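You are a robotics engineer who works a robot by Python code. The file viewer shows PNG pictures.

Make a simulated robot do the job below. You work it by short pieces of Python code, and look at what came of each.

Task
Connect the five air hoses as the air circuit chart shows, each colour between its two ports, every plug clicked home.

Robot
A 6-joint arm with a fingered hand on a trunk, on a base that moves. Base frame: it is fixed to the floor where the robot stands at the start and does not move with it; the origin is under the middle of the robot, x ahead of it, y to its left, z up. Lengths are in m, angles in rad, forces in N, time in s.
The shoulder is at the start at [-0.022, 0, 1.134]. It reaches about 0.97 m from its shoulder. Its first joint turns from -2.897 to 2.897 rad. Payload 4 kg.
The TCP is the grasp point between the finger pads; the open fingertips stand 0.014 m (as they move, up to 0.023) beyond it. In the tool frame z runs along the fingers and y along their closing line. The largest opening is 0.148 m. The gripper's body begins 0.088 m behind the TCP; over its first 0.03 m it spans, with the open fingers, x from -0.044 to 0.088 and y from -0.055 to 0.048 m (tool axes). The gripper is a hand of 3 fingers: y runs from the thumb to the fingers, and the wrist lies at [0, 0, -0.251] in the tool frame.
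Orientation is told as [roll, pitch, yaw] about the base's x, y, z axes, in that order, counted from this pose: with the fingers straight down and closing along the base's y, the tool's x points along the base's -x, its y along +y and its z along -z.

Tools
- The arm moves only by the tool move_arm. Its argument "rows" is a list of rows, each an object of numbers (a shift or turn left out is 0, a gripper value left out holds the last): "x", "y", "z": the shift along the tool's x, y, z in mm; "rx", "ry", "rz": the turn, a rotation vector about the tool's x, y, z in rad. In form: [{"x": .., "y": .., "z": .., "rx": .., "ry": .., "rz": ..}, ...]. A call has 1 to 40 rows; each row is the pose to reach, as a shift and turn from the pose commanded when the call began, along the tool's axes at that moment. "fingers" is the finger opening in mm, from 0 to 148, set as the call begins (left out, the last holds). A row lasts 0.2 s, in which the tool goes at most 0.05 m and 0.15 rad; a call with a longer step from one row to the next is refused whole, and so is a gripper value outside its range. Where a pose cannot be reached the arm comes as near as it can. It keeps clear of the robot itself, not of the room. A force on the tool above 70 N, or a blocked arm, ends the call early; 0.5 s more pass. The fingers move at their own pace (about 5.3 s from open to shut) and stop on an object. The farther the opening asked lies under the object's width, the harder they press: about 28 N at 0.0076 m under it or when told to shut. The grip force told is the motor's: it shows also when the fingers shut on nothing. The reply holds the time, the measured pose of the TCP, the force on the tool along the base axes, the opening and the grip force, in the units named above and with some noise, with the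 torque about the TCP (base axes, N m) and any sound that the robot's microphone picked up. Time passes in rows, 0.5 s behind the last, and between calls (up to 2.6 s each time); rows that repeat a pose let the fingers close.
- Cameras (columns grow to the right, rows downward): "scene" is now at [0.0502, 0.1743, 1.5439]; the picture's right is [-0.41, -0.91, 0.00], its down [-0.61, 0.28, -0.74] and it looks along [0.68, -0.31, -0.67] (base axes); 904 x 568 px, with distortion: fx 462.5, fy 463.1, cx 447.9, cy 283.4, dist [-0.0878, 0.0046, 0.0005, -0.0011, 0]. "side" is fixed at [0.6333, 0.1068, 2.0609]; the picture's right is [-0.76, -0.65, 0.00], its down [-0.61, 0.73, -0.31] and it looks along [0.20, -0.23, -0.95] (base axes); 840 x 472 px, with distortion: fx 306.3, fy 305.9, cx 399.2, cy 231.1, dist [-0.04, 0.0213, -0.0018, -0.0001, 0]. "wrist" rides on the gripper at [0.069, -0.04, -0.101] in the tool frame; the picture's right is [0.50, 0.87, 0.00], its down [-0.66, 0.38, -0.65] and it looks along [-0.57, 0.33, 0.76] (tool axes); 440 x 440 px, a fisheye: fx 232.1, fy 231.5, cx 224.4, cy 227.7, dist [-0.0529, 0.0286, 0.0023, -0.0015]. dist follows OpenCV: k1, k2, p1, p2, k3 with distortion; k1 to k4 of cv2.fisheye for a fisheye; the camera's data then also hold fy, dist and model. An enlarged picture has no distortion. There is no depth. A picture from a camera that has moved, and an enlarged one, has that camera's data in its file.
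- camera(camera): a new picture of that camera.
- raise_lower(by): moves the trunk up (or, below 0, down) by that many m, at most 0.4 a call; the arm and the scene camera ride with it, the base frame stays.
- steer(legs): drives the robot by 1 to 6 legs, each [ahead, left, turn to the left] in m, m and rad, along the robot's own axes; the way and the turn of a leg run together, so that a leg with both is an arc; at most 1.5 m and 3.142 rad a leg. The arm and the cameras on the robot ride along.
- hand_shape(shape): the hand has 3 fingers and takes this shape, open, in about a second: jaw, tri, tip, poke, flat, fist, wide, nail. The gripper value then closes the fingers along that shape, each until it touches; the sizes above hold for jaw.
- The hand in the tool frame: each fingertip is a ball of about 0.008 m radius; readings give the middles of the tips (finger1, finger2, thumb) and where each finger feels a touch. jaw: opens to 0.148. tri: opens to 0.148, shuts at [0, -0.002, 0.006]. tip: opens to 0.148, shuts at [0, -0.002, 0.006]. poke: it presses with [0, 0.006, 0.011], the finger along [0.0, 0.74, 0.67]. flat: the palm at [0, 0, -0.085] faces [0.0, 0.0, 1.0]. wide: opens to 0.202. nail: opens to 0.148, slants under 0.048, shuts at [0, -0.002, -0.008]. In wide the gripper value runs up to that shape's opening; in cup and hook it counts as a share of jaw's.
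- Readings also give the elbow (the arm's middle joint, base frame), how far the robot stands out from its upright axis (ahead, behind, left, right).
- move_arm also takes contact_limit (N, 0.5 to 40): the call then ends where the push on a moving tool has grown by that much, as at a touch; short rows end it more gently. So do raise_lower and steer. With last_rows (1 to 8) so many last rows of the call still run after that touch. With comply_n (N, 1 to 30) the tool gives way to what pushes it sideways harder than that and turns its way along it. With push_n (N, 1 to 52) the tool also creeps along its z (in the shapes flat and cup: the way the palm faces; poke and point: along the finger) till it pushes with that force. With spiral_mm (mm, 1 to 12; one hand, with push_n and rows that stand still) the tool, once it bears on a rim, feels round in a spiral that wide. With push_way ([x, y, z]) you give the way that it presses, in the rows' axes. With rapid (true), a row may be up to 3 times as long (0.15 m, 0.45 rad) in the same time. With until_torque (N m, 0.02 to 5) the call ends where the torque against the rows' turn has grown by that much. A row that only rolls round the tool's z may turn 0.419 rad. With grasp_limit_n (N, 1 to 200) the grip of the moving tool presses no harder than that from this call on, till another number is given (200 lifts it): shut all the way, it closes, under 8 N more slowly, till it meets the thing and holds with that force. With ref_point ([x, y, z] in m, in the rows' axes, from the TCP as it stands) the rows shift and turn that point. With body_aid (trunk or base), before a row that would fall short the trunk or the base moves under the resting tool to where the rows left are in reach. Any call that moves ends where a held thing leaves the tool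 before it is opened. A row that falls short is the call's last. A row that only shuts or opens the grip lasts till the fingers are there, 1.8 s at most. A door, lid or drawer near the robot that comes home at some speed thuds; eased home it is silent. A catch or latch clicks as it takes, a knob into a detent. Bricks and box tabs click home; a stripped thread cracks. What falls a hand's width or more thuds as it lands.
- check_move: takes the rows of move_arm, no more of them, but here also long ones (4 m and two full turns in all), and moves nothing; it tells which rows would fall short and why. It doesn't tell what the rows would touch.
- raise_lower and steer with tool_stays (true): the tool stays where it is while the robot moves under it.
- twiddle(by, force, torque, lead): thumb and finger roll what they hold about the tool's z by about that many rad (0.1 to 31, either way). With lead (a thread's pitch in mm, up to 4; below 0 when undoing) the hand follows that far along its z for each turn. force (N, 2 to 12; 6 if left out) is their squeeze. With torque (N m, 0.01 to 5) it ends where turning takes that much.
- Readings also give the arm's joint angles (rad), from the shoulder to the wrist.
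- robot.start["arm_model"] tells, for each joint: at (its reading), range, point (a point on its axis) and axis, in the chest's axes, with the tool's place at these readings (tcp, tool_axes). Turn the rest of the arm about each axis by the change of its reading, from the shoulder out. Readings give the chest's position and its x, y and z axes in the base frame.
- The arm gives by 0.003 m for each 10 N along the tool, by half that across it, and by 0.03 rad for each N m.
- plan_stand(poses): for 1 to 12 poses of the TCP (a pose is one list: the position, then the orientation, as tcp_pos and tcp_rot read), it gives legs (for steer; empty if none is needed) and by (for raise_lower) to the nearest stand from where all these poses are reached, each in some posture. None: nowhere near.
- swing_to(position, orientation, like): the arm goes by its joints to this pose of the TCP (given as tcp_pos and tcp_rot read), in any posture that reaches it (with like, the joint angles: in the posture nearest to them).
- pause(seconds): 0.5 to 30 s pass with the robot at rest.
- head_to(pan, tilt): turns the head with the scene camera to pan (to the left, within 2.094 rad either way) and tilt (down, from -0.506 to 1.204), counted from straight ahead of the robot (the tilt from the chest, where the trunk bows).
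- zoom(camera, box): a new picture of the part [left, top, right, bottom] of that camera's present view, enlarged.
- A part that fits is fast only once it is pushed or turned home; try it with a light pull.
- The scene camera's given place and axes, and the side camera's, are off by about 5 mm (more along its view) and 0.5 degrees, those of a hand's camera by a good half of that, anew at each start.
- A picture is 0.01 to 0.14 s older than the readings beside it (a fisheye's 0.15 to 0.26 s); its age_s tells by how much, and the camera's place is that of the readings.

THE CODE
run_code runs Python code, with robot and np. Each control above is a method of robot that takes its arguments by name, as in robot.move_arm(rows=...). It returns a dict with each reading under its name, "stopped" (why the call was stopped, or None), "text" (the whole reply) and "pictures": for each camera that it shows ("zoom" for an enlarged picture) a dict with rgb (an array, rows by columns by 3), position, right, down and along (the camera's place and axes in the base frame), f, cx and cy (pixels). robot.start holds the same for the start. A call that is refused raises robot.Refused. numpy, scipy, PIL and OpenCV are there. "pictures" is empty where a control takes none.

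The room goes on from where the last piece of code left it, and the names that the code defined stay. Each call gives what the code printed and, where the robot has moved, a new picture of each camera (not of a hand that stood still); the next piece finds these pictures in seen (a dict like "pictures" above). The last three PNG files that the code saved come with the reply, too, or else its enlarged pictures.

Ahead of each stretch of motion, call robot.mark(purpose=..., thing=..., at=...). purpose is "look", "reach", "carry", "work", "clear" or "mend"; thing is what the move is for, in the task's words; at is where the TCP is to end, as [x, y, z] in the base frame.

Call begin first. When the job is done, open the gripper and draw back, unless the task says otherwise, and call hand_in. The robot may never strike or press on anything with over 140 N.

Request:
begin()

```text
The code runs in /workdir/runs/start0.
t: 0.0
tcp_pos: [0.3333, 0.0915, 1.2613]
tcp_rot: [0.0, 0.003, 0.0]
contact_force: [-0.5, 0.5, 0.7]
wrist_torque: [0.0, 0.01, 0.01]
width: 0.148
gripper_force: 0.1
shape: jaw
fingertips: [[0.0707, 0.0408, 0.0062], [-0.0705, 0.0411, 0.0062], [-0.0003, -0.0817, 0.0061]]
joint angles: [-0.291, -0.171, 0.0, 1.728, -0.035, 1.464, -1.278]
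elbow: [-0.0019, -0.0049, 1.5082]
trunk travel left (down, up): [-0.283, 0.034]
robot x, y, heading: [0.0017, 0.0016, -0.0]
stands out: [0.416, 0.272, 0.36, 0.26]
chest position: [-0.0517, 0.0001, 1.1386]
chest axes: [[0.9924, 0.0, -0.123], [0.0, 1.0, 0.0], [0.123, 0.0, 0.9924]]
head pan, tilt: [-0.428, 0.731]
at 0 s; pictures: scene, wrist, side
```

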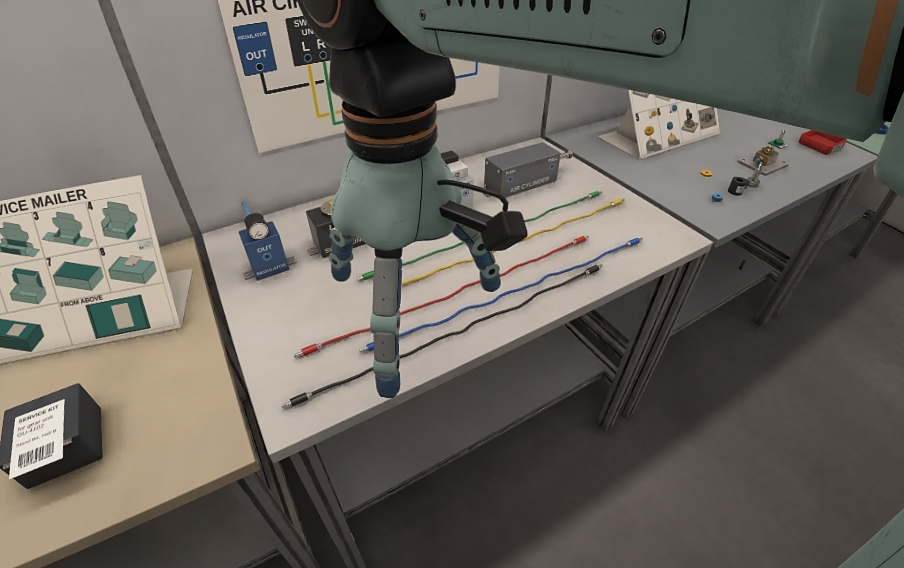

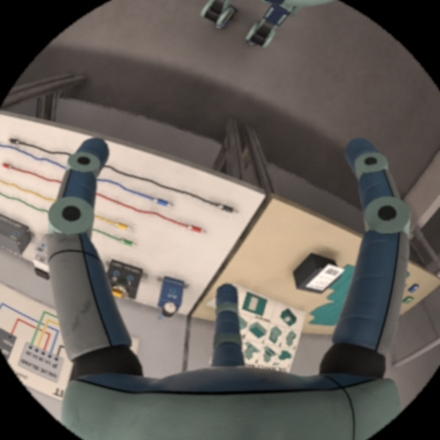

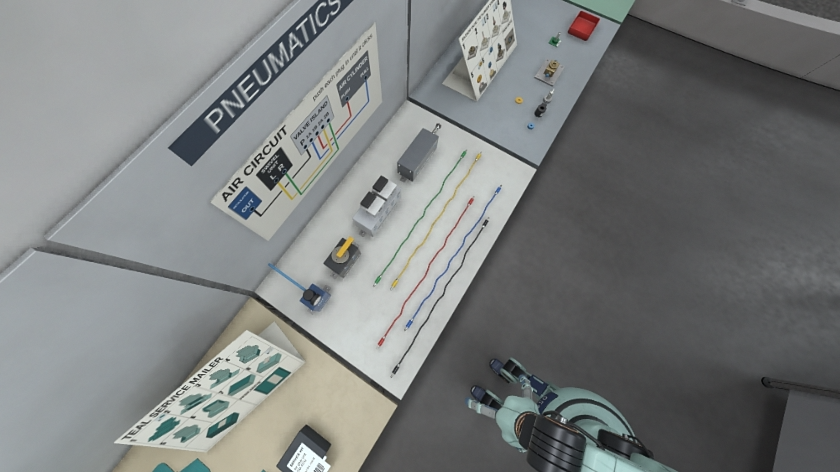

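```python
import json, pprint
s=robot.start
for k,v in s.items():
    if k!='pictures' and k!='text': print(k, v)
for c,p in s['pictures'].items():
    print(c,{k:v for k,v in p.items() if k!='rgb'})
z1=robot.zoom(camera='side', box=[200,10,400,250])
z2=robot.zoom(camera='side', box=[280,110,460,330])
z3=robot.zoom(camera='scene', box=[220,0,520,170])
for z in (z1,z2,z3):
    print({k:v for k,v in z['pictures']['zoom'].items() if k!='rgb'}, z['pictures']['zoom']['rgb'].shape)
```

```text
stopped None
t 0.0
tcp_pos [0.3333, 0.0915, 1.2613]
tcp_rot [0.0, 0.003, 0.0]
contact_force [-0.5, 0.5, 0.7]
wrist_torque [0.0, 0.01, 0.01]
width 0.148
gripper_force 0.1
shape jaw
fingertips [[0.0707, 0.0408, 0.0062], [-0.0705, 0.0411, 0.0062], [-0.0003, -0.0817, 0.0061]]
joint angles [-0.291, -0.171, 0.0, 1.728, -0.035, 1.464, -1.278]
elbow [-0.0019, -0.0049, 1.5082]
trunk travel left (down, up) [-0.283, 0.034]
robot x, y, heading [0.0017, 0.0016, -0.0]
stands out [0.416, 0.272, 0.36, 0.26]
chest position [-0.0517, 0.0001, 1.1386]
chest axes [[0.9924, 0.0, -0.123], [0.0, 1.0, 0.0], [0.123, 0.0, 0.9924]]
head pan, tilt [-0.428, 0.731]
arm_model {'at': [-0.29164, -0.17034, 0.0, 1.7284, -0.03578, 1.46485, -1.27741], 'range': [[-2.86234, 2.86234], [-1.46608, 2.05949], [0.0, 0.0], [0.03491, 2.56563], [-2.86234, 2.86234], [-2.00713, 2.00713], [-3.00197, 3.00197]], 'point': [[0.03, 0.0, -0.1675], [0.03, 0.0, 0.0], [0.0118, -0.0055, 0.1107], [0.0051, -0.0075, 0.3754], [0.1106, 0.0242, 0.4149], [0.3356, 0.0917, 0.4178], [0.3443, 0.0917, 0.3484]], 'axis': [[0.0, 0.0, -1.0], [-0.2875, 0.9578, 0.0], [0.0, 0.0, 0.0], [-0.2875, 0.9578, 0.0], [0.9577, 0.2874, 0.0127], [-0.2869, 0.9573, -0.0357], [0.1236, 0.0, -0.9923]], 'slides': [False, False, False, False, False, False, False], 'tcp': [0.3666, 0.0917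, 0.1691], 'tool_axes': [[-0.9923, 0.0001, -0.1236], [0.0001, 1.0, 0.0], [0.1236, 0.0, -0.9923]]}
scene {'position': array([0.0502, 0.1743, 1.5439]), 'right': array([-0.4143, -0.9101,  0.    ]), 'down': array([-0.6078,  0.2767, -0.7443]), 'along': array([ 0.6774, -0.3083, -0.6679]), 'f': 462.5, 'cx': 447.9, 'cy': 283.4, 'fy': 463.1, 'dist': array([-0.0878,  0.0046,  0.0005, -0.0011,  0.    ]), 'model': 'radial', 'age_s': 0.031}
wrist {'position': array([0.2645, 0.0523, 1.3629]), 'right': array([-0.501 ,  0.8655, -0.0012]), 'down': array([0.6552, 0.3801, 0.6529]), 'along': array([ 0.5655,  0.3264, -0.7574]), 'f': 232.1, 'cx': 224.4, 'cy': 227.7, 'fy': 231.5, 'dist': array([-0.0529,  0.0286,  0.0023, -0.0015]), 'model': 'fisheye', 'age_s': 0.224}
side {'position': array([0.6333, 0.1068, 2.0609]), 'right': array([-0.7635, -0.6458,  0.    ]), 'down': array([-0.615 ,  0.7271, -0.3052]), 'along': array([ 0.1971, -0.233 , -0.9523]), 'f': 306.3, 'cx': 399.2, 'cy': 231.1, 'fy': 305.9, 'dist': array([-0.04  ,  0.0213, -0.0018, -0.0001,  0.    ]), 'model': 'radial', 'age_s': 0.026}
{'position': array([0.6333, 0.1068, 2.0609]), 'right': array([-0.7635, -0.6458,  0.    ]), 'down': array([-0.615 ,  0.7271, -0.3052]), 'along': array([ 0.1971, -0.233 , -0.9523]), 'f': 596.0, 'cx': 616.0, 'cy': 436.7, 'age_s': 0.026} (475, 840, 3)
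{'position': array([0.6333, 0.1068, 2.0609]), 'right': array([-0.7635, -0.6458,  0.    ]), 'down': array([-0.615 ,  0.7271, -0.3052]), 'along': array([ 0.1971, -0.233 , -0.9523]), 'f': 653.6, 'cx': 483.1, 'cy': 260.6, 'age_s': 0.026} (475, 840, 3)
{'position': array([0.0502, 0.1743, 1.5439]), 'right': array([-0.4143, -0.9101,  0.    ]), 'down': array([-0.6078,  0.2767, -0.7443]), 'along': array([ 0.6774, -0.3083, -0.6679]), 'f': 1319.6, 'cx': 689.4, 'cy': 877.1, 'age_s': 0.031} (571, 904, 3)
at 0 s; pictures: 002_zoom.png, 003_zoom.png, 004_zoom.png
```

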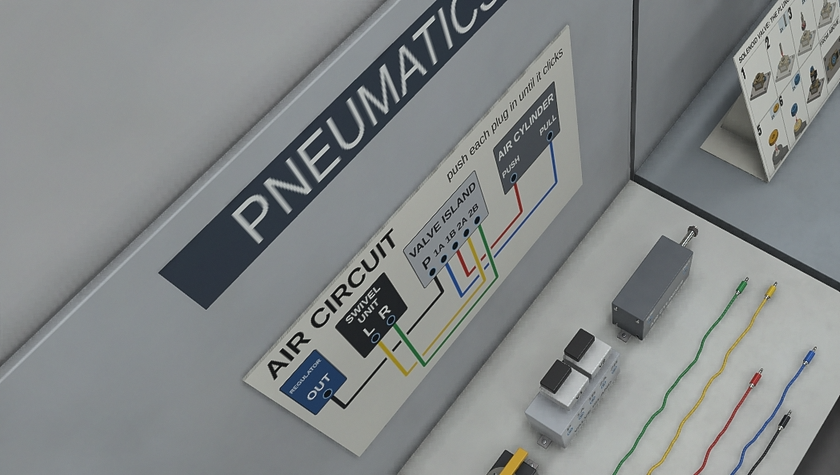

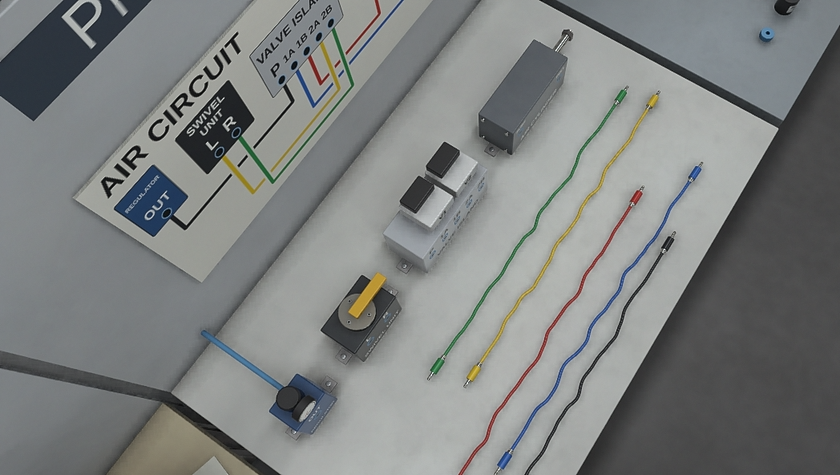

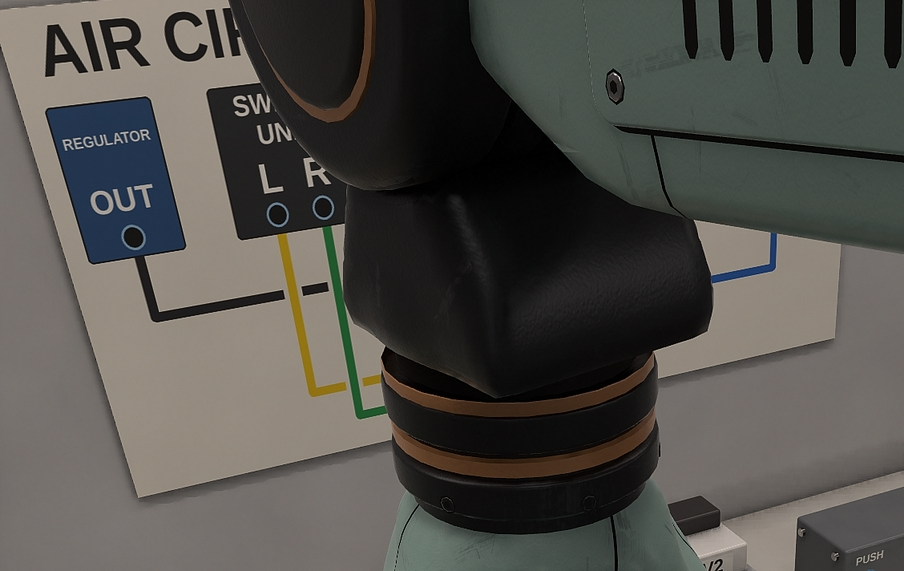

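```python
z1=robot.zoom(camera='side', box=[270,80,370,190])
z2=robot.zoom(camera='scene', box=[225,195,345,290])
z3=robot.zoom(camera='scene', box=[265,335,385,420])
```

```text
at 0 s; pictures: 005_zoom.png, 006_zoom.png, 007_zoom.png
```

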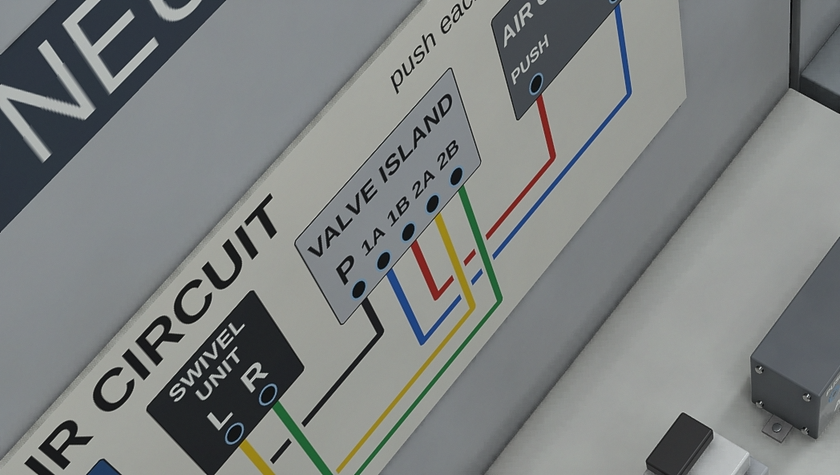

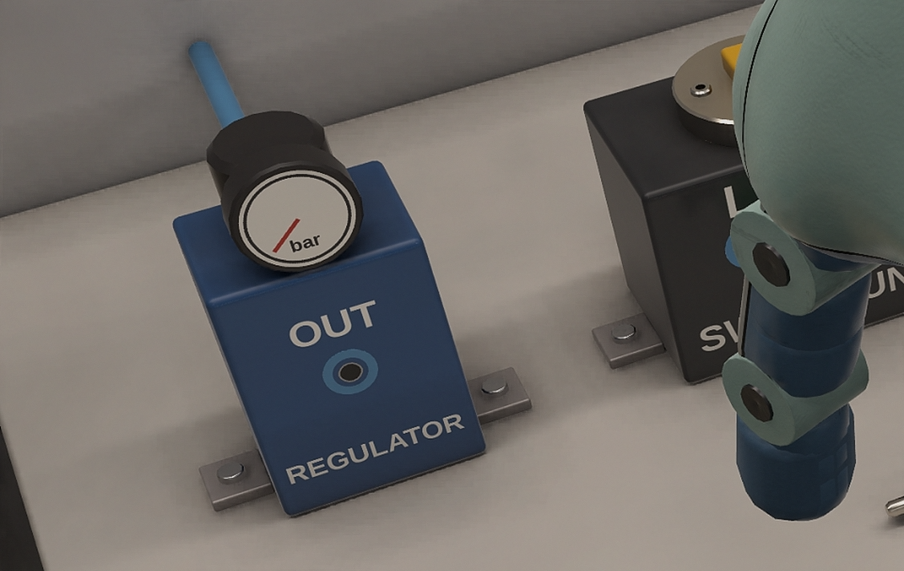

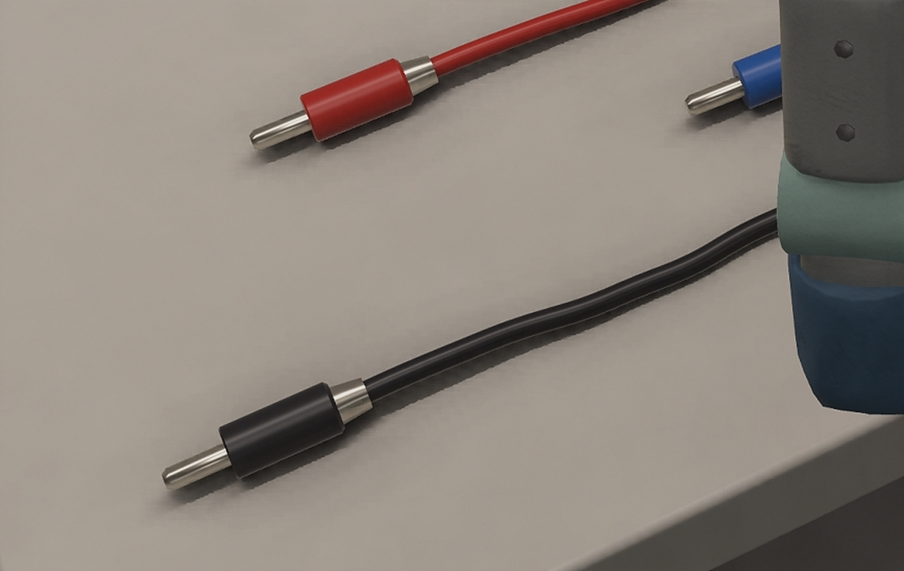

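```python
import cv2
from PIL import Image
from scipy.spatial.transform import Rotation as Rot
def Z(cam,box):
    return robot.zoom(camera=cam, box=[int(round(b)) for b in box])['pictures']['zoom']
def ray(p,u,v):
    f=p['f']; fy=p.get('fy',f)
    K=np.array([[f,0,p['cx']],[0,fy,p['cy']],[0,0,1.]])
    pt=np.array([[[u,v]]],float)
    if p.get('model')=='fisheye':
        x,y=cv2.fisheye.undistortPoints(pt,K,np.array(p['dist'],float))[0,0]
    elif p.get('dist') is not None:
        x,y=cv2.undistortPointsIter(pt,K,np.array(p['dist'],float),None,None,(3,100,1e-10))[0,0]
    else:
        x,y=(u-p['cx'])/f,(v-p['cy'])/fy
    d=np.array(p['right'])*x+np.array(p['down'])*y+np.array(p['along'])
    return np.array(p['position'],float), d/np.linalg.norm(d)
def proj(p,P):
    P=np.atleast_2d(np.array(P,float))-np.array(p['position'])
    c=np.stack([P@np.array(p['right']),P@np.array(p['down']),P@np.array(p['along'])],1)
    f=p['f']; fy=p.get('fy',f)
    K=np.array([[f,0,p['cx']],[0,fy,p['cy']],[0,0,1.]])
    if p.get('model')=='fisheye':
        o=cv2.fisheye.projectPoints(c[None],np.zeros(3),np.zeros(3),K,np.array(p['dist'],float))[0][0]
    elif p.get('dist') is not None:
        o=cv2.projectPoints(c,np.zeros(3),np.zeros(3),K,np.array(p['dist'],float))[0][:,0]
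    else:
        o=np.stack([f*c[:,0]/c[:,2]+p['cx'],fy*c[:,1]/c[:,2]+p['cy']],1)
    return o if len(o)>1 else o[0]
def tri(*obs):
    A=np.zeros((3,3));b=np.zeros(3);rs=[]
    for p,u,v in obs:
        o,d=ray(p,u,v);M=np.eye(3)-np.outer(d,d);A+=M;b+=M@o;rs.append((o,M))
    X=np.linalg.solve(A,b)
    return X,[round(float(np.linalg.norm(M@(X-o))),4) for o,M in rs]
def onz(p,u,v,z):
    o,d=ray(p,u,v);return o+d*(z-o[2])/d[2]
def onplane(p,u,v,P0,n):
    o,d=ray(p,u,v);return o+d*((np.array(P0)-o)@n)/(d@n)
np.set_printoptions(precision=4,suppress=True,linewidth=150)
sA=z2['pictures']['zoom']; sB=z3['pictures']['zoom']
dA=Z('side',[350,310,450,390])
dB=Z('side',[435,140,535,230])
sC=Z('scene',[540,180,690,280])
```

```text
at 0 s; pictures: 008_zoom.png, 009_zoom.png, 010_zoom.png
```

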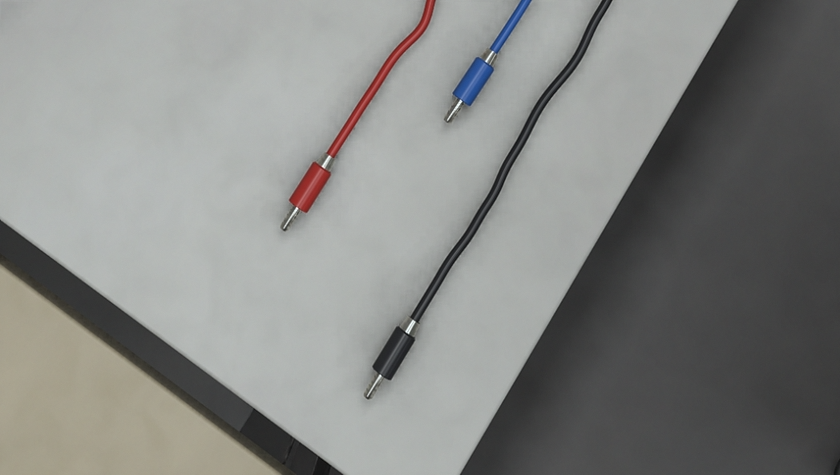

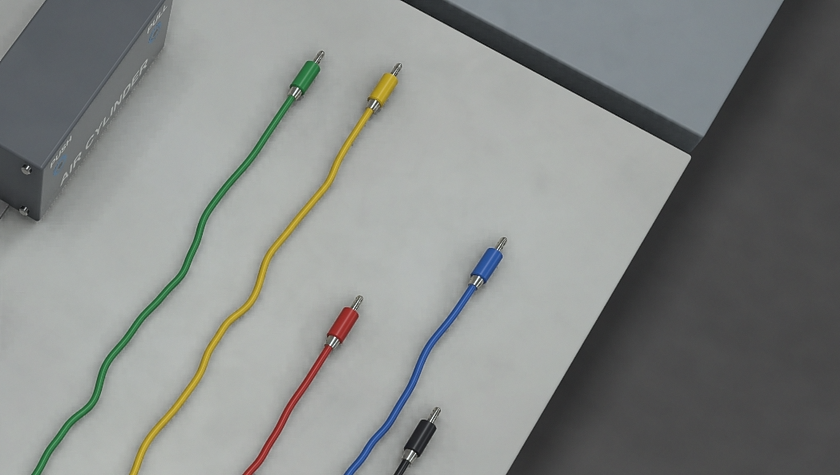

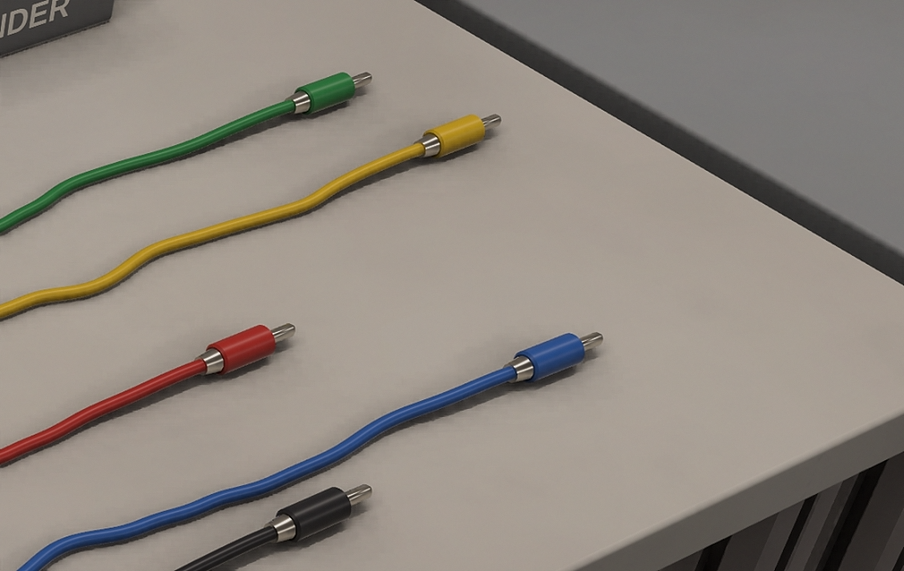

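```python
print('black L tip',tri((sB,165,481),(dA,367,397)))
print('red L tip',tri((sB,252,143),(dA,283,229)))
print('blue L tip',tri((sB,688,106),(dA,447,121)))
print('black L body',tri((sB,282,431),(dA,394,353)))
print('red L body',tri((sB,357,100),(dA,310,187)))
for n,a,b in [('green',(370,77),(322,53)),('yel',(500,119),(399,65)),('red',(294,328),(360,297)),('blue',(601,338),(504,239)),('black',(370,489),(438,409))]:
    print(n,'R tip',tri((sC,*a),(dB,*b)))
S0=robot.start['pictures']['scene'];D0=robot.start['pictures']['side']
for n,a,b in [('FL',(272,456),(401,400)),('FR',(712,240),(536,169)),('BL',(204,234),(255,293)),('BR',(541,137),(407,99))]:
    print(n,tri((S0,*a),(D0,*b)))
dC=Z('side',[290,230,380,320])
sD=Z('scene',[440,130,590,215])
dD=Z('side',[345,160,425,245])
```

```text
black L tip (array([0.549 , 0.2499, 0.8904]), [0.0012, 0.0012])
red L tip (array([0.6499, 0.2111, 0.8892]), [0.0021, 0.0021])
blue L tip (array([0.6131, 0.0975, 0.8887]), [0.0019, 0.0019])
black L body (array([0.5522, 0.2208, 0.8896]), [0.0014, 0.0014])
red L body (array([0.6531, 0.1818, 0.8893]), [0.0024, 0.0024])
green R tip (array([ 0.8908, -0.6725,  0.8821]), [0.0078, 0.0078])
yel R tip (array([ 0.8342, -0.7059,  0.8811]), [0.0079, 0.0079])
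red R tip (array([ 0.7341, -0.5083,  0.8827]), [0.0062, 0.0062])
blue R tip (array([ 0.6747, -0.6268,  0.8809]), [0.0062, 0.0062])
black R tip (array([ 0.6313, -0.4685,  0.8832]), [0.005, 0.005])
FL (array([0.4738, 0.283 , 0.8794]), [0.0027, 0.0027])
FR (array([ 0.6018, -0.7941,  0.8767]), [0.0063, 0.0063])
BL (array([1.1341, 0.355 , 0.889 ]), [0.0091, 0.0091])
BR (array([ 1.2729, -0.7195,  0.8763]), [0.0095, 0.0095])
at 0 s; pictures: 011_zoom.png, 012_zoom.png, 013_zoom.png
```

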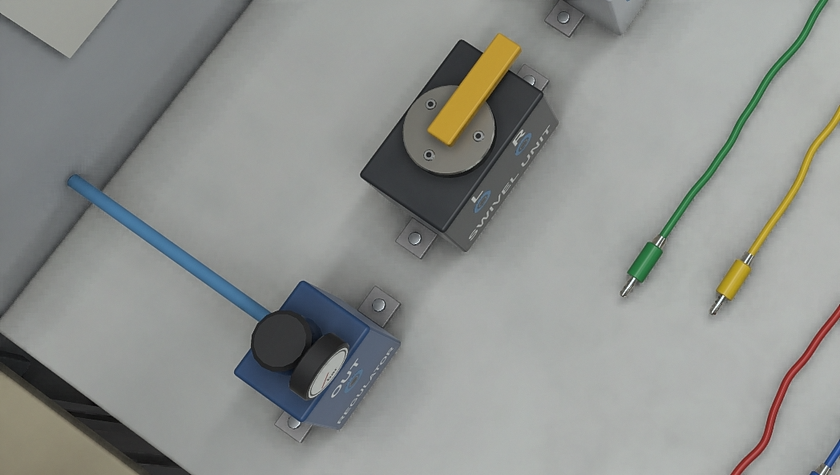

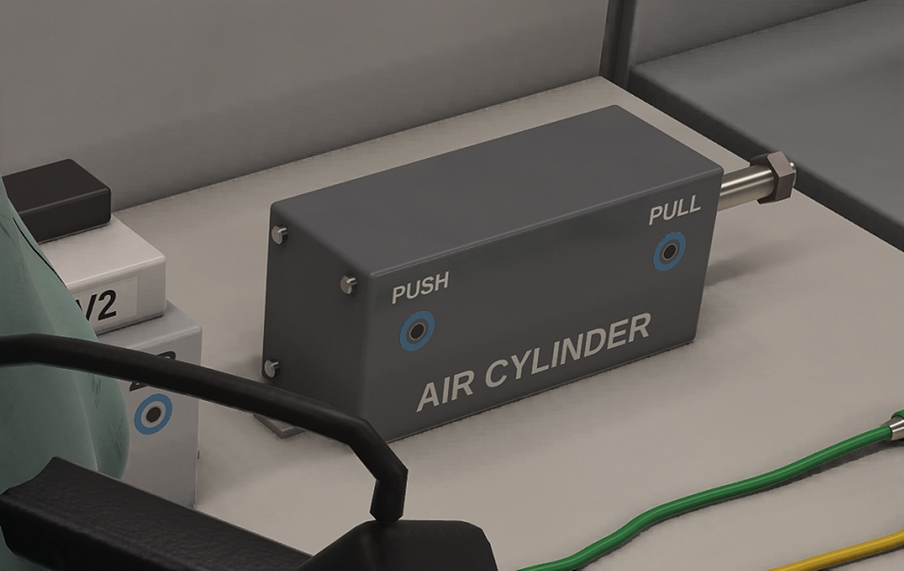

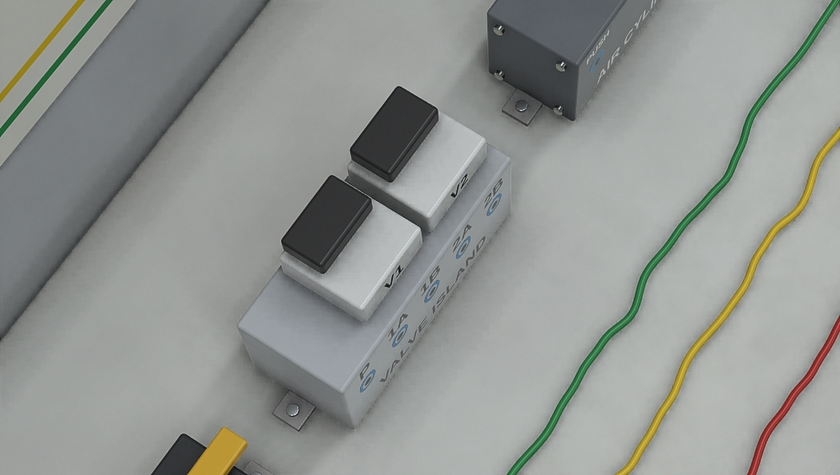

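```python
print('OUT',tri((sA,350,372),(dC,354,381)))
print('reg bottom L',tri((sA,288,517),(dC,339,429)))
print('reg bottom R',tri((sA,486,451),(dC,401,343)))
print('reg top L',tri((sA,210,303),(dC,303,421)))
print('reg top R',tri((sA,423,240),(dC,368,325)))
print('PUSH',tri((sD,417,331),(dD,598,61)))
print('PULL',tri((sD,670,251),(dB,156,33)))
print('2B',tri((sD,153,414),(dD,494,205)))
for n,uv in [('P',(367,381)),('1A',(400,335)),('1B',(432,291)),('2A',(463,247)),('2B',(494,205))]:
    print(n,onz(dD,*uv,0.95))
for n,uv in [('L',(482,202)),('R',(524,144))]:
    print(n,onz(dC,*uv,0.95))
print('green L',onz(dC,622,295,0.887),onz(dC,645,262,0.887))
print('yel L',onz(dC,713,313,0.887),onz(dC,734,279,0.887))
e=Z('scene',[278,385,322,413])
e2=Z('side',[380,355,410,385])
print({k:v for k,v in e.items() if k!='rgb'})
print({k:v for k,v in e2.items() if k!='rgb'})
```

```text
OUT (array([0.9018, 0.2132, 0.9384]), [0.0043, 0.0043])
reg bottom L (array([0.8994, 0.2493, 0.8844]), [0.0043, 0.0043])
reg bottom R (array([0.9076, 0.177 , 0.8842]), [0.0046, 0.0046])
reg top L (array([0.8988, 0.2486, 0.9824]), [0.0043, 0.0043])
reg top R (array([0.9105, 0.1767, 0.9795]), [0.0046, 0.0046])
PUSH (array([ 0.9779, -0.4226,  0.9329]), [0.0065, 0.0065])
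PULL (array([ 0.9946, -0.5673,  0.9322]), [0.0076, 0.0076])
2B (array([ 0.9615, -0.2834,  0.9341]), [0.0063, 0.0063])
P [ 0.9399 -0.1151  0.95  ]
1A [ 0.9447 -0.155   0.95  ]
1B [ 0.9492 -0.1939  0.95  ]
2A [ 0.9543 -0.2331  0.95  ]
2B [ 0.9584 -0.2718  0.95  ]
L [0.9171 0.0705 0.95  ]
R [0.9229 0.0208 0.95  ]
green L [0.8082 0.0525 0.887 ] [0.8113 0.0236 0.887 ]
yel L [0.749  0.0195 0.887 ] [ 0.7533 -0.0091  0.887 ]
{'position': array([0.0502, 0.1743, 1.5439]), 'right': array([-0.4143, -0.9101,  0.    ]), 'down': array([-0.6078,  0.2767, -0.7443]), 'along': array([ 0.6774, -0.3083, -0.6679]), 'f': 6177.1, 'cx': 2455.4, 'cy': -1278.5, 'age_s': 0.031}
{'position': array([0.6333, 0.1068, 2.0609]), 'right': array([-0.7635, -0.6458,  0.    ]), 'down': array([-0.615 ,  0.7271, -0.3052]), 'along': array([ 0.1971, -0.233 , -0.9523]), 'f': 4655.2, 'cx': 484.7, 'cy': -1898.8, 'age_s': 0.026}
at 0 s; pictures: 014_zoom.png, 015_zoom.png
```

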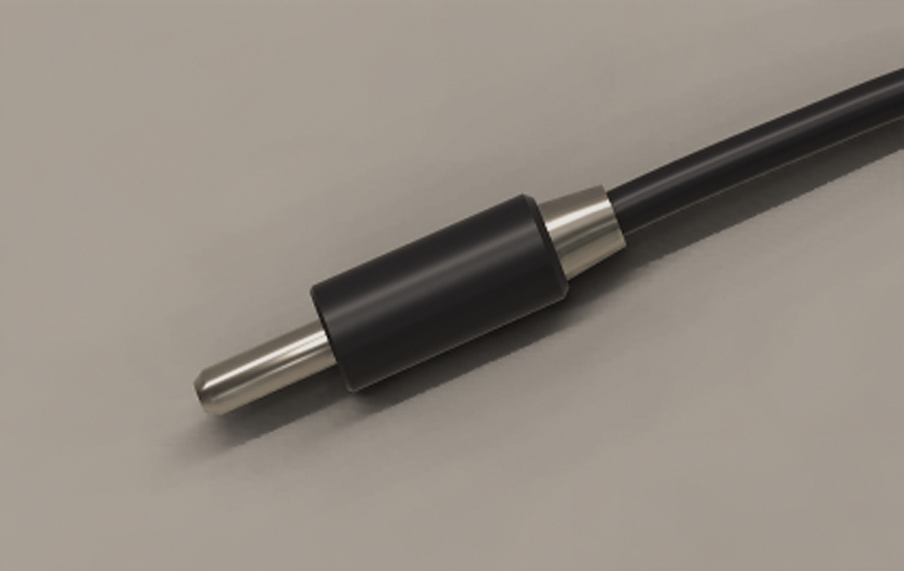

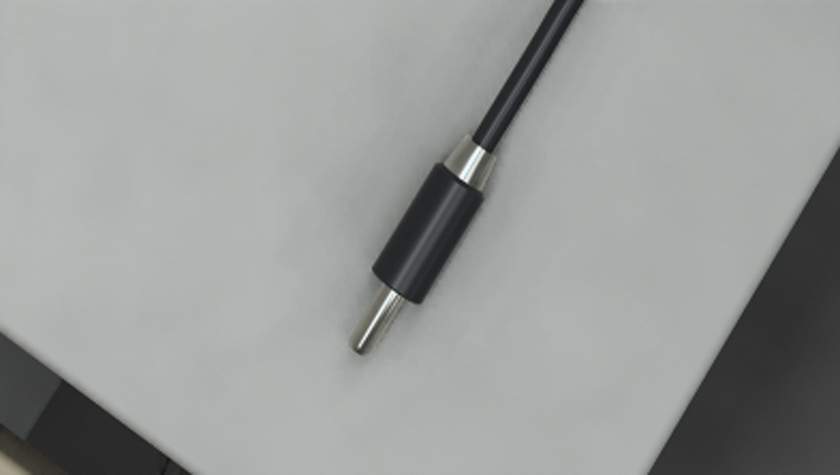

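```python
zz=0.889
for n,uv in [('tip',(199,396)),('front',(331,340)),('rear',(549,243)),('cone',(616,214))]:
    print(n,onz(e,*uv,zz))
P=onz(e,440,290,zz); dist=(P-e['position'])@e['along']; print('mm/px',dist/e['f']*1000)
for uv in [(495,365),(475,392)]:
    print(onz(D0,*uv,0.05))
W0=robot.start['pictures']['wrist']
for uv in [(212,22),(258,42)]:
    print(onz(W0,*uv,0.05))
a=Z('side',[450,330,700,472])
b=Z('scene',[300,150,540,400])
c=Z('wrist',[30,120,150,260])
```

```text
tip [0.5502 0.249  0.889 ]
front [0.5516 0.2329 0.889 ]
rear [0.5546 0.2056 0.889 ]
cone [0.5554 0.1971 0.889 ]
mm/px 0.12373319821018197
[ 0.0468 -0.1058  0.05  ]
[0.0515 0.0943 0.05  ]
[ 0.0675 -0.1369  0.05  ]
[0.0467 0.1272 0.05  ]
at 0 s; pictures: 016_zoom.png, 017_zoom.png, 018_zoom.png
```

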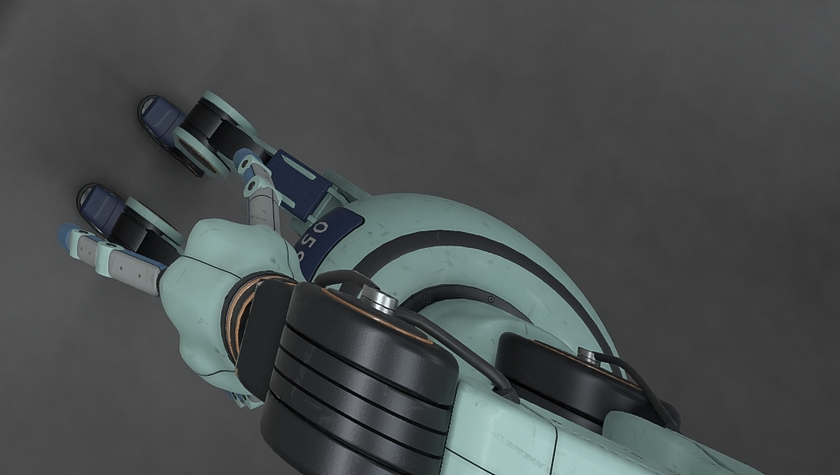

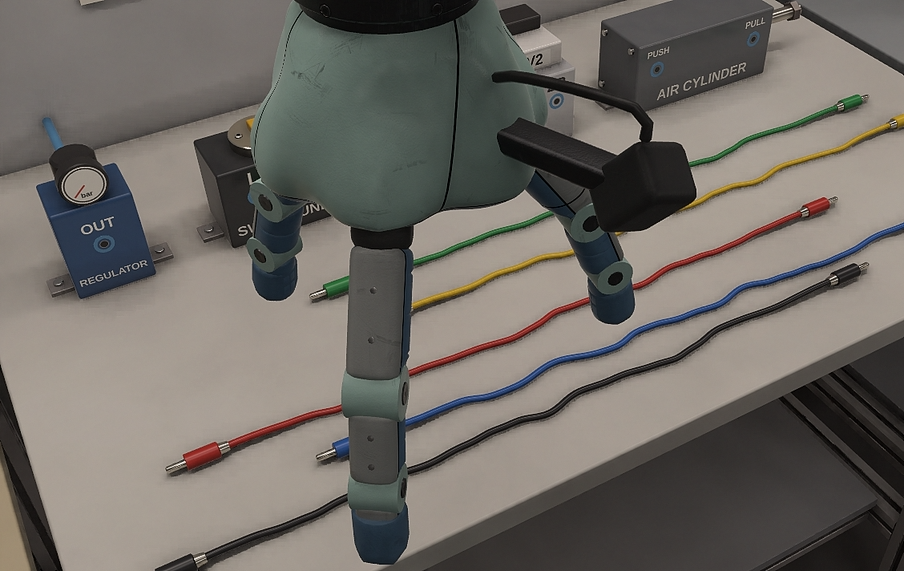

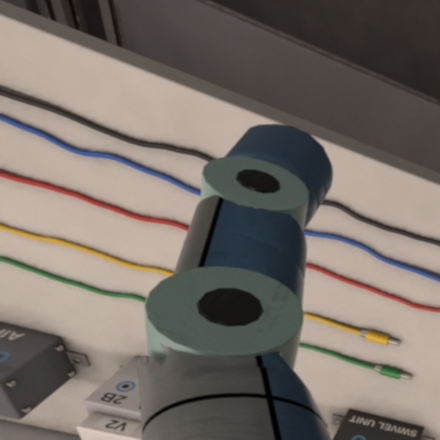

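```python
R0=np.array([[-1,0,0],[0,1,0],[0,0,-1.]])
def rpy2R(r): return Rot.from_euler('xyz',r).as_matrix()@R0
def R2rpy(R): return Rot.from_matrix(R@R0.T).as_euler('xyz')
st=robot.start
Rt=rpy2R(st['tcp_rot']); Pt=np.array(st['tcp_pos'])
def totool(P,Pt,Rt): return Rt.T@(P-Pt)
# finger 2 knuckles from wrist zoom
rad2=np.array([-0.866,0.5,0]); tan2=np.array([0.5,0.866,0])
camt=totool(W0['position'],Pt,Rt); print('cam',camt, camt@tan2)
for nm,rad in [('f1',np.array([0.866,0.5,0])),('f2',rad2),('th',np.array([0,-1.,0]))]:
    print(nm,proj(W0,Pt+Rt@(rad*0.0817+np.array([0,0,0.006]))), proj(b,Pt+Rt@(rad*0.0817+np.array([0,0,0.006]))))
# thumb knuckles (cap plane x=+0.009)
for uv in [(257,181),(229,306)]:
    print(totool(onplane(c,*uv,Pt+Rt@np.array([0.009,0,0]),Rt[:,0]),Pt,Rt))
for uv in [(616,277),(589,223)]:
    print(totool(onplane(b,*uv,Pt+Rt@np.array([0.009,0,0]),Rt[:,0]),Pt,Rt))
print(totool(tri((c,257,181),(b,616,277))[0],Pt,Rt),totool(tri((c,229,306),(b,589,223))[0],Pt,Rt))
am=st['arm_model']
AT=np.array(am['at']);PTS=np.array(am['point']);AX=np.array(am['axis']);RNG=np.array(am['range'])
JI=[0,1,3,4,5,6]
def fk(q):
    R=np.eye(3);t=np.zeros(3);pts=[];axs=[]
    for i in JI:
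        pts.append(R@PTS[i]+t);a=AX[i]/np.linalg.norm(AX[i]);axs.append(R@a)
        Ri=Rot.from_rotvec(a*(q[i]-AT[i])).as_matrix()
        t=t+R@(PTS[i]-Ri@PTS[i]);R=R@Ri
    return R@np.array(am['tcp'])+t, R@np.array(am['tool_axes']).T, np.array(pts), np.array(axs)
def ik(P,R,q0,chest):
    cp,cR=chest
    Pc=cR.T@(P-cp);Rc=cR.T@R;q=np.array(q0,float)
    for it in range(200):
        p,r,pts,axs=fk(q)
        err=np.r_[Pc-p,0.3*Rot.from_matrix(Rc@r.T).as_rotvec()]
        if np.linalg.norm(err)<2e-4:break
        J=np.r_[np.cross(axs,p-pts).T,0.3*axs.T]
        dq=J.T@np.linalg.solve(J@J.T+1e-5*np.eye(6),err)
        m=np.abs(dq).max()
        if m>0.2:dq*=0.2/m
        q[JI]+=dq
    return q,np.linalg.norm(err)
def chest_of(r): return np.array(r['chest position']),np.array(r['chest axes']).T
cp,cR=chest_of(st)
p,r,pts,axs=fk(st['joint angles']); print(cp+cR@p, cR@r); print(cp+pts@cR.T)
```

```text
cam [ 0.0691 -0.0392 -0.1014] 0.0006050449715161842
f1 [353.2497 152.8945] [367.7199 525.286 ]
f2 [223.8031 289.7346] [262.7289 277.4451]
th [ 94.7475 152.5251] [593.6834 298.1747]
[ 0.009  -0.0772 -0.0179]
[ 0.009  -0.0651 -0.0489]
[ 0.009  -0.0862 -0.0109]
[ 0.009  -0.0723 -0.0425]
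[ 0.0018 -0.0862 -0.0055] [ 0.0503 -0.048  -0.0817]
[0.3331 0.0918 1.2617] [[-1.      0.0003  0.0022]
 [ 0.0003  1.      0.0012]
 [-0.0022  0.0012 -1.    ]]
[[-0.0425  0.0001  0.9687]
 [-0.0219  0.0001  1.1349]
 [-0.0007 -0.0075  1.5105]
 [ 0.1088  0.0242  1.5369]
 [ 0.3326  0.0915  1.5123]
 [ 0.3328  0.0916  1.4424]]
at 0 s; pictures: none, as the robot has not moved
```

```python
for z in (0.6,0.8,0.95): print('trunk front',onz(a,315,235,z))
print('knee',onz(a,195,115,0.4))
yawB=0.119
nB=np.array([np.cos(yawB),np.sin(yawB),0]); lB=np.array([-np.sin(yawB),np.cos(yawB),0]); UP=np.array([0,0,1.])
def B(a_,b_,z): return a_*nB+b_*lB+z*UP
def toB(P): return np.array([P@nB,P@lB,P[2]])
portsb={'OUT':0.104,'L':-0.039,'R':-0.089,'P':-0.228,'1A':-0.268,'1B':-0.308,'2A':-0.348,'2B':-0.39,'PUSH':-0.536,'PULL':-0.682}
plugsb={'gL':(0.809,-0.044-0.038,1),'gR':(0.804,-0.774+0.038,-1),'yL':(0.746,-0.108,1),'yR':(0.744,-0.762,-1),'rL':(0.67,0.094,1),'rR':(0.668,-0.554,-1),'bL':(0.62,-0.014,1),'bR':(0.595,-0.665,-1),'kL':(0.575,0.145,1),'kR':(0.571,-0.502,-1)}
E1=np.array([np.cos(np.pi/6),0.5,0])  # free finger (finger1) direction in the tool
def toolR(u,th,e=E1):
    u=np.array(u,float);u/=np.linalg.norm(u); w=UP-u*(u@UP); w/=np.linalg.norm(w)
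    z=np.sin(th)*u-np.cos(th)*w; t=np.cos(th)*u+np.sin(th)*w
    A=np.stack([t,np.cross(z,t),z],1); Bm=np.stack([e,np.cross([0,0,1],e),[0,0,1]],1)
    return A@Bm.T
def chest_at(a_,b_,yaw=yawB,dz=0):
    Rz=Rot.from_euler('z',yaw).as_matrix()
    return B(a_,b_,0)+Rz@np.array([-0.0534,-0.0015,1.1386+dz]),Rz@cR
th=np.radians(56)
for stand in [(0.20,-0.29),(0.16,-0.29)]:
    ch=chest_at(*stand); print(stand)
    for n,b_ in portsb.items():
        q,er=ik(B(0.89,b_,0.948),toolR(nB,th),[0,0.6,0,1.7,0,-0.6,1.0],ch); print(n,q.round(2),round(er,4))
    for n,(a_,b_,sg) in plugsb.items():
        q,er=ik(B(a_,b_,0.9),toolR(sg*lB,th),[0,0.6,0,1.7,-sg*1.5,-0.8,1.0],ch); print(n,q.round(2),round(er,4))
```

```text
trunk front [-0.0353 -0.0641  0.6   ]
trunk front [ 0.0562 -0.0407  0.8   ]
trunk front [ 0.1249 -0.0232  0.95  ]
knee [ 0.1035 -0.1093  0.4   ]
(0.2, -0.29)
OUT [-0.66  0.99  0.    1.16  1.56 -0.58 -0.17] 0.0
L [-0.46  0.8   0.    1.55  1.02 -0.48  0.3 ] 0.0001
R [-0.38  0.76  0.    1.64  0.82 -0.47  0.46] 0.0001
P [-0.12  0.69  0.    1.78  0.26 -0.44  0.87] 0.0
1A [-0.05  0.69  0.    1.8   0.1  -0.44  0.98] 0.0
1B [ 0.03  0.69  0.    1.8  -0.07 -0.44  1.09] 0.0
2A [ 0.11  0.69  0.    1.79 -0.23 -0.44  1.21] 0.0
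2B [ 0.19  0.7   0.    1.76 -0.4  -0.45  1.33] 0.0
PUSH [ 0.45  0.79  0.    1.57 -0.99 -0.48  1.77] 0.0
PULL [ 0.66  0.98  0.    1.18 -1.54 -0.57  2.24] 0.0
gL [-0.    1.03  0.    1.19 -2.02 -1.17  1.94] 0.0
gR [ 0.36  1.15  0.    0.93  1.96 -0.95 -0.13] 0.0
yL [ 0.04  0.89  0.    1.5  -1.97 -1.12  1.75] 0.0
yR [ 0.43  1.02  0.    1.23  1.81 -0.84  0.05] 0.0
rL [-0.34  0.82  0.    1.7  -1.63 -0.86  1.67] 0.0
rR [ 0.11  0.78  0.    1.82  1.76 -0.98  0.53] 0.0
bL [-0.15  0.72  0.    1.98 -1.65 -0.95  1.44] 0.0
bR [ 0.37  0.73  0.    1.98  1.44 -0.85  0.67] 0.0
kL [-0.51  0.75  0.    1.94 -1.32 -0.79  1.43] 0.0
kR [ 0.01  0.66  0.    2.16  1.69 -0.99  0.82] 0.0001
(0.16, -0.29)
OUT [-0.63  1.09  0.    0.95  1.73 -0.56 -0.39] 0.0
L [-0.43  0.88  0.    1.38  1.16 -0.42  0.13] 0.0
R [-0.35  0.83  0.    1.48  0.94 -0.39  0.31] 0.0
P [-0.12  0.76  0.    1.62  0.3  -0.35  0.82] 0.0
1A [-0.04  0.75  0.    1.64  0.11 -0.35  0.96] 0.0
1B [ 0.03  0.75  0.    1.64 -0.08 -0.35  1.11] 0.0
2A [ 0.1   0.76  0.    1.62 -0.27 -0.35  1.25] 0.0
2B [ 0.18  0.77  0.    1.6  -0.47 -0.36  1.41] 0.0
PUSH [ 0.42  0.87  0.    1.4  -1.12 -0.42  1.93] 0.0
PULL [ 0.62  1.08  0.    0.97 -1.71 -0.55  2.47] 0.0
gL [-0.    1.15  0.    0.92 -2.07 -1.24  2.09] 0.0
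gR [ 0.34  1.33  0.    0.53  2.09 -1.06 -0.35] 0.0
yL [ 0.04  0.98  0.    1.31 -2.01 -1.17  1.86] 0.0
yR [ 0.4   1.12  0.    1.    1.92 -0.9  -0.1 ] 0.0
rL [-0.32  0.89  0.    1.54 -1.73 -0.89  1.79] 0.0001
rR [ 0.1   0.83  0.    1.66  1.83 -1.01  0.42] 0.0001
bL [-0.14  0.77  0.    1.84 -1.72 -0.96  1.55] 0.0001
bR [ 0.34  0.77  0.    1.84  1.55 -0.86  0.55] 0.0
kL [-0.47  0.79  0.    1.82 -1.44 -0.79  1.56] 0.0001
kR [ 0.01  0.7   0.    2.03  1.75 -1.    0.71] 0.0
at 0 s; pictures: none, as the robot has not moved
```

```python
robot.mark(purpose='reach',thing='green hose',at=[0.56,-0.13,1.26])
r=robot.steer(legs=[[0.227,-0.277,0.119]])
print(r['text'])
r=robot.head_to(pan=-0.30,tilt=0.86)
print(r['text'])
```

```text
t: 3.1
tcp_pos: [0.5636, -0.1288, 1.26]
tcp_rot: [0.001, -0.002, 0.121]
contact_force: [-0.2, -0.2, 1.1]
wrist_torque: [0.03, 0.02, 0.01]
width: 0.148
gripper_force: 0.1
shape: jaw
fingertips: [[0.0707, 0.0408, 0.0062], [-0.0705, 0.0411, 0.0062], [-0.0003, -0.0817, 0.0061]]
joint angles: [-0.291, -0.171, 0.0, 1.728, -0.035, 1.464, -1.278]
elbow: [0.2442, -0.2644, 1.5099]
trunk travel left (down, up): [-0.283, 0.034]
robot x, y, heading: [0.2451, -0.2582, 0.12]
stands out: [0.415, 0.272, 0.361, 0.26]
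chest position: [0.1918, -0.2644, 1.1374]
chest axes: [[0.9853, 0.1191, -0.1228], [-0.12, 0.9928, -0.0004], [0.1219, 0.0152, 0.9924]]
head pan, tilt: [-0.428, 0.731]
t: 4.2
tcp_pos: [0.5628, -0.1289, 1.26]
tcp_rot: [0.001, -0.002, 0.121]
contact_force: [-0.8, 0.1, 0.3]
wrist_torque: [-0.04, -0.03, 0.03]
width: 0.148
gripper_force: 0.1
shape: jaw
fingertips: [[0.0707, 0.0408, 0.0062], [-0.0705, 0.0411, 0.0062], [-0.0003, -0.0817, 0.0061]]
joint angles: [-0.291, -0.171, 0.0, 1.728, -0.035, 1.464, -1.278]
elbow: [0.2442, -0.2644, 1.5099]
trunk travel left (down, up): [-0.283, 0.034]
robot x, y, heading: [0.2454, -0.2585, 0.12]
stands out: [0.416, 0.272, 0.353, 0.26]
chest position: [0.1922, -0.2655, 1.1374]
chest axes: [[0.9852, 0.1192, -0.1231], [-0.1201, 0.9928, 0.0], [0.1222, 0.0148, 0.9924]]
head pan, tilt: [-0.3, 0.862]
at 4 s; pictures: scene, wrist, side
```

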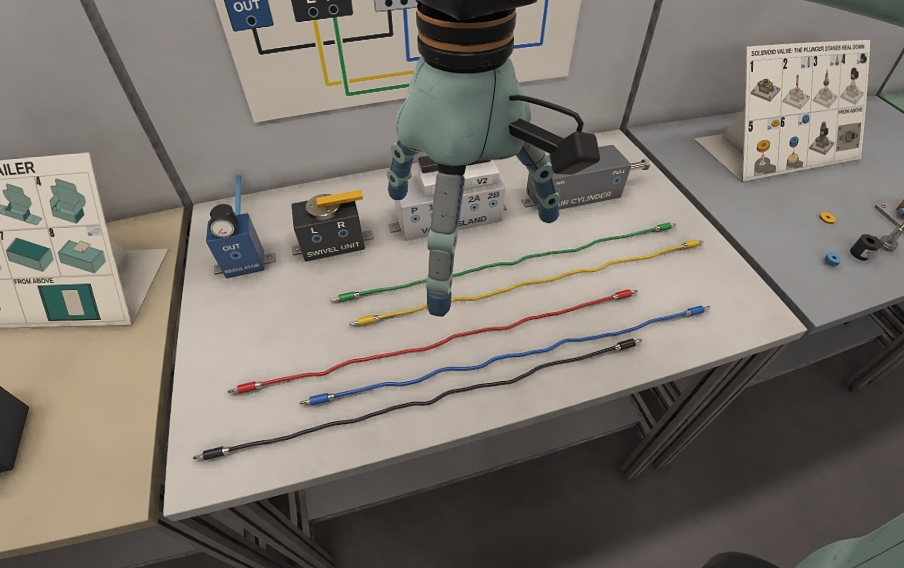

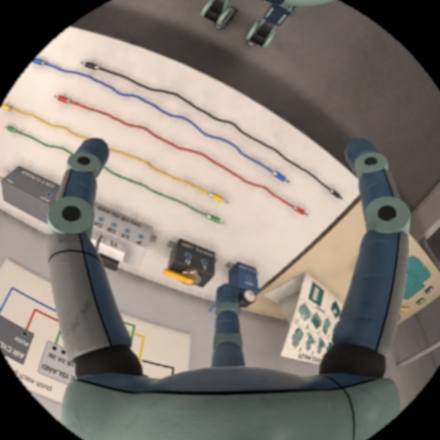

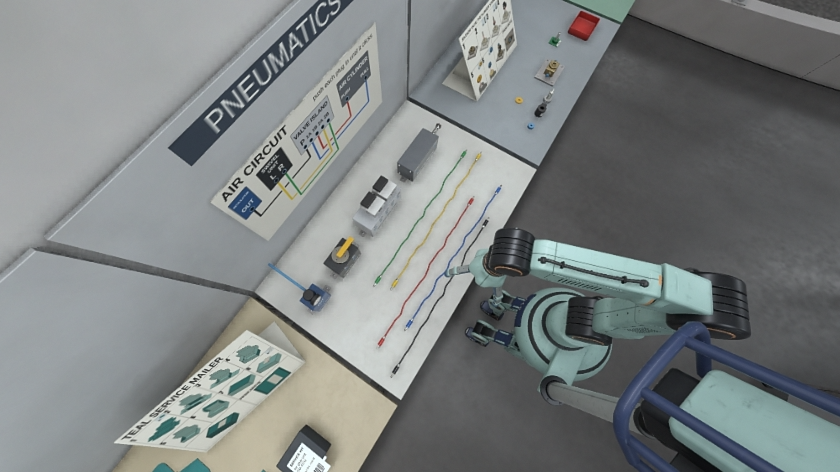

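```python
def Zat(cam,P,half,base=None):
    p=base if base is not None else seen[cam]
    u,v=proj(p,P);H,W=p['rgb'].shape[:2]
    hy=half*H/W
    return Z(cam,[max(0,u-half),max(0,v-hy),min(W,u+half),min(H,v+hy)])
def crop(p,uv,h,sc=1):
    u,v=int(round(uv[0])),int(round(uv[1]))
    im=Image.fromarray(p['rgb']).crop((u-h,v-h,u+h,v+h))
    return im.resize((int(2*h*sc),int(2*h*sc)),Image.BICUBIC)
def sheet(ims,nc,name):
    w=max(i.size[0] for i in ims);h=max(i.size[1] for i in ims);nr=(len(ims)+nc-1)//nc
    o=Image.new('RGB',(w*nc,h*nr))
    for k,i in enumerate(ims):o.paste(i,((k%nc)*w,(k//nc)*h))
    o.save(name)
S1,W1,D1=seen['scene'],seen['wrist'],seen['side']
u1=Z('scene',[205,185,375,290]); u2=Z('scene',[380,155,530,250]); u3=Z('wrist',[85,200,225,300])
for p in (u1,u2,u3,S1,W1): print({k:v for k,v in p.items() if k!='rgb'})
```

```text
{'position': array([ 0.2687, -0.069 ,  1.533 ]), 'right': array([-0.1793, -0.9838,  0.    ]), 'down': array([-0.7469,  0.1361, -0.6508]), 'along': array([ 0.6403, -0.1167, -0.7592]), 'f': 2365.5, 'cx': 1277.6, 'cy': 526.8, 'age_s': 0.041}
{'position': array([ 0.2687, -0.069 ,  1.533 ]), 'right': array([-0.1793, -0.9838,  0.    ]), 'down': array([-0.7469,  0.1361, -0.6508]), 'along': array([ 0.6403, -0.1167, -0.7592]), 'f': 2743.3, 'cx': 408.6, 'cy': 768.7, 'age_s': 0.041}
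{'position': array([ 0.4989, -0.177 ,  1.3627]), 'right': array([-0.6009,  0.7994,  0.0017]), 'down': array([0.6042, 0.4528, 0.6557]), 'along': array([ 0.5233,  0.395 , -0.755 ]), 'f': 598.6, 'cx': 438.1, 'cy': 147.8, 'age_s': 0.2}
{'position': array([ 0.2687, -0.069 ,  1.533 ]), 'right': array([-0.1793, -0.9838,  0.    ]), 'down': array([-0.7469,  0.1361, -0.6508]), 'along': array([ 0.6403, -0.1167, -0.7592]), 'f': 462.5, 'cx': 447.9, 'cy': 283.4, 'fy': 463.1, 'dist': array([-0.0878,  0.0046,  0.0005, -0.0011,  0.    ]), 'model': 'radial', 'age_s': 0.041}
{'position': array([ 0.4989, -0.177 ,  1.3627]), 'right': array([-0.6009,  0.7994,  0.0017]), 'down': array([0.6042, 0.4528, 0.6557]), 'along': array([ 0.5233,  0.395 , -0.755 ]), 'f': 232.1, 'cx': 224.4, 'cy': 227.7, 'fy': 231.5, 'dist': array([-0.0529,  0.0286,  0.0023, -0.0015]), 'model': 'fisheye', 'age_s': 0.2}
at 4 s; pictures: 022_zoom.png, 023_zoom.png, 024_zoom.png
```

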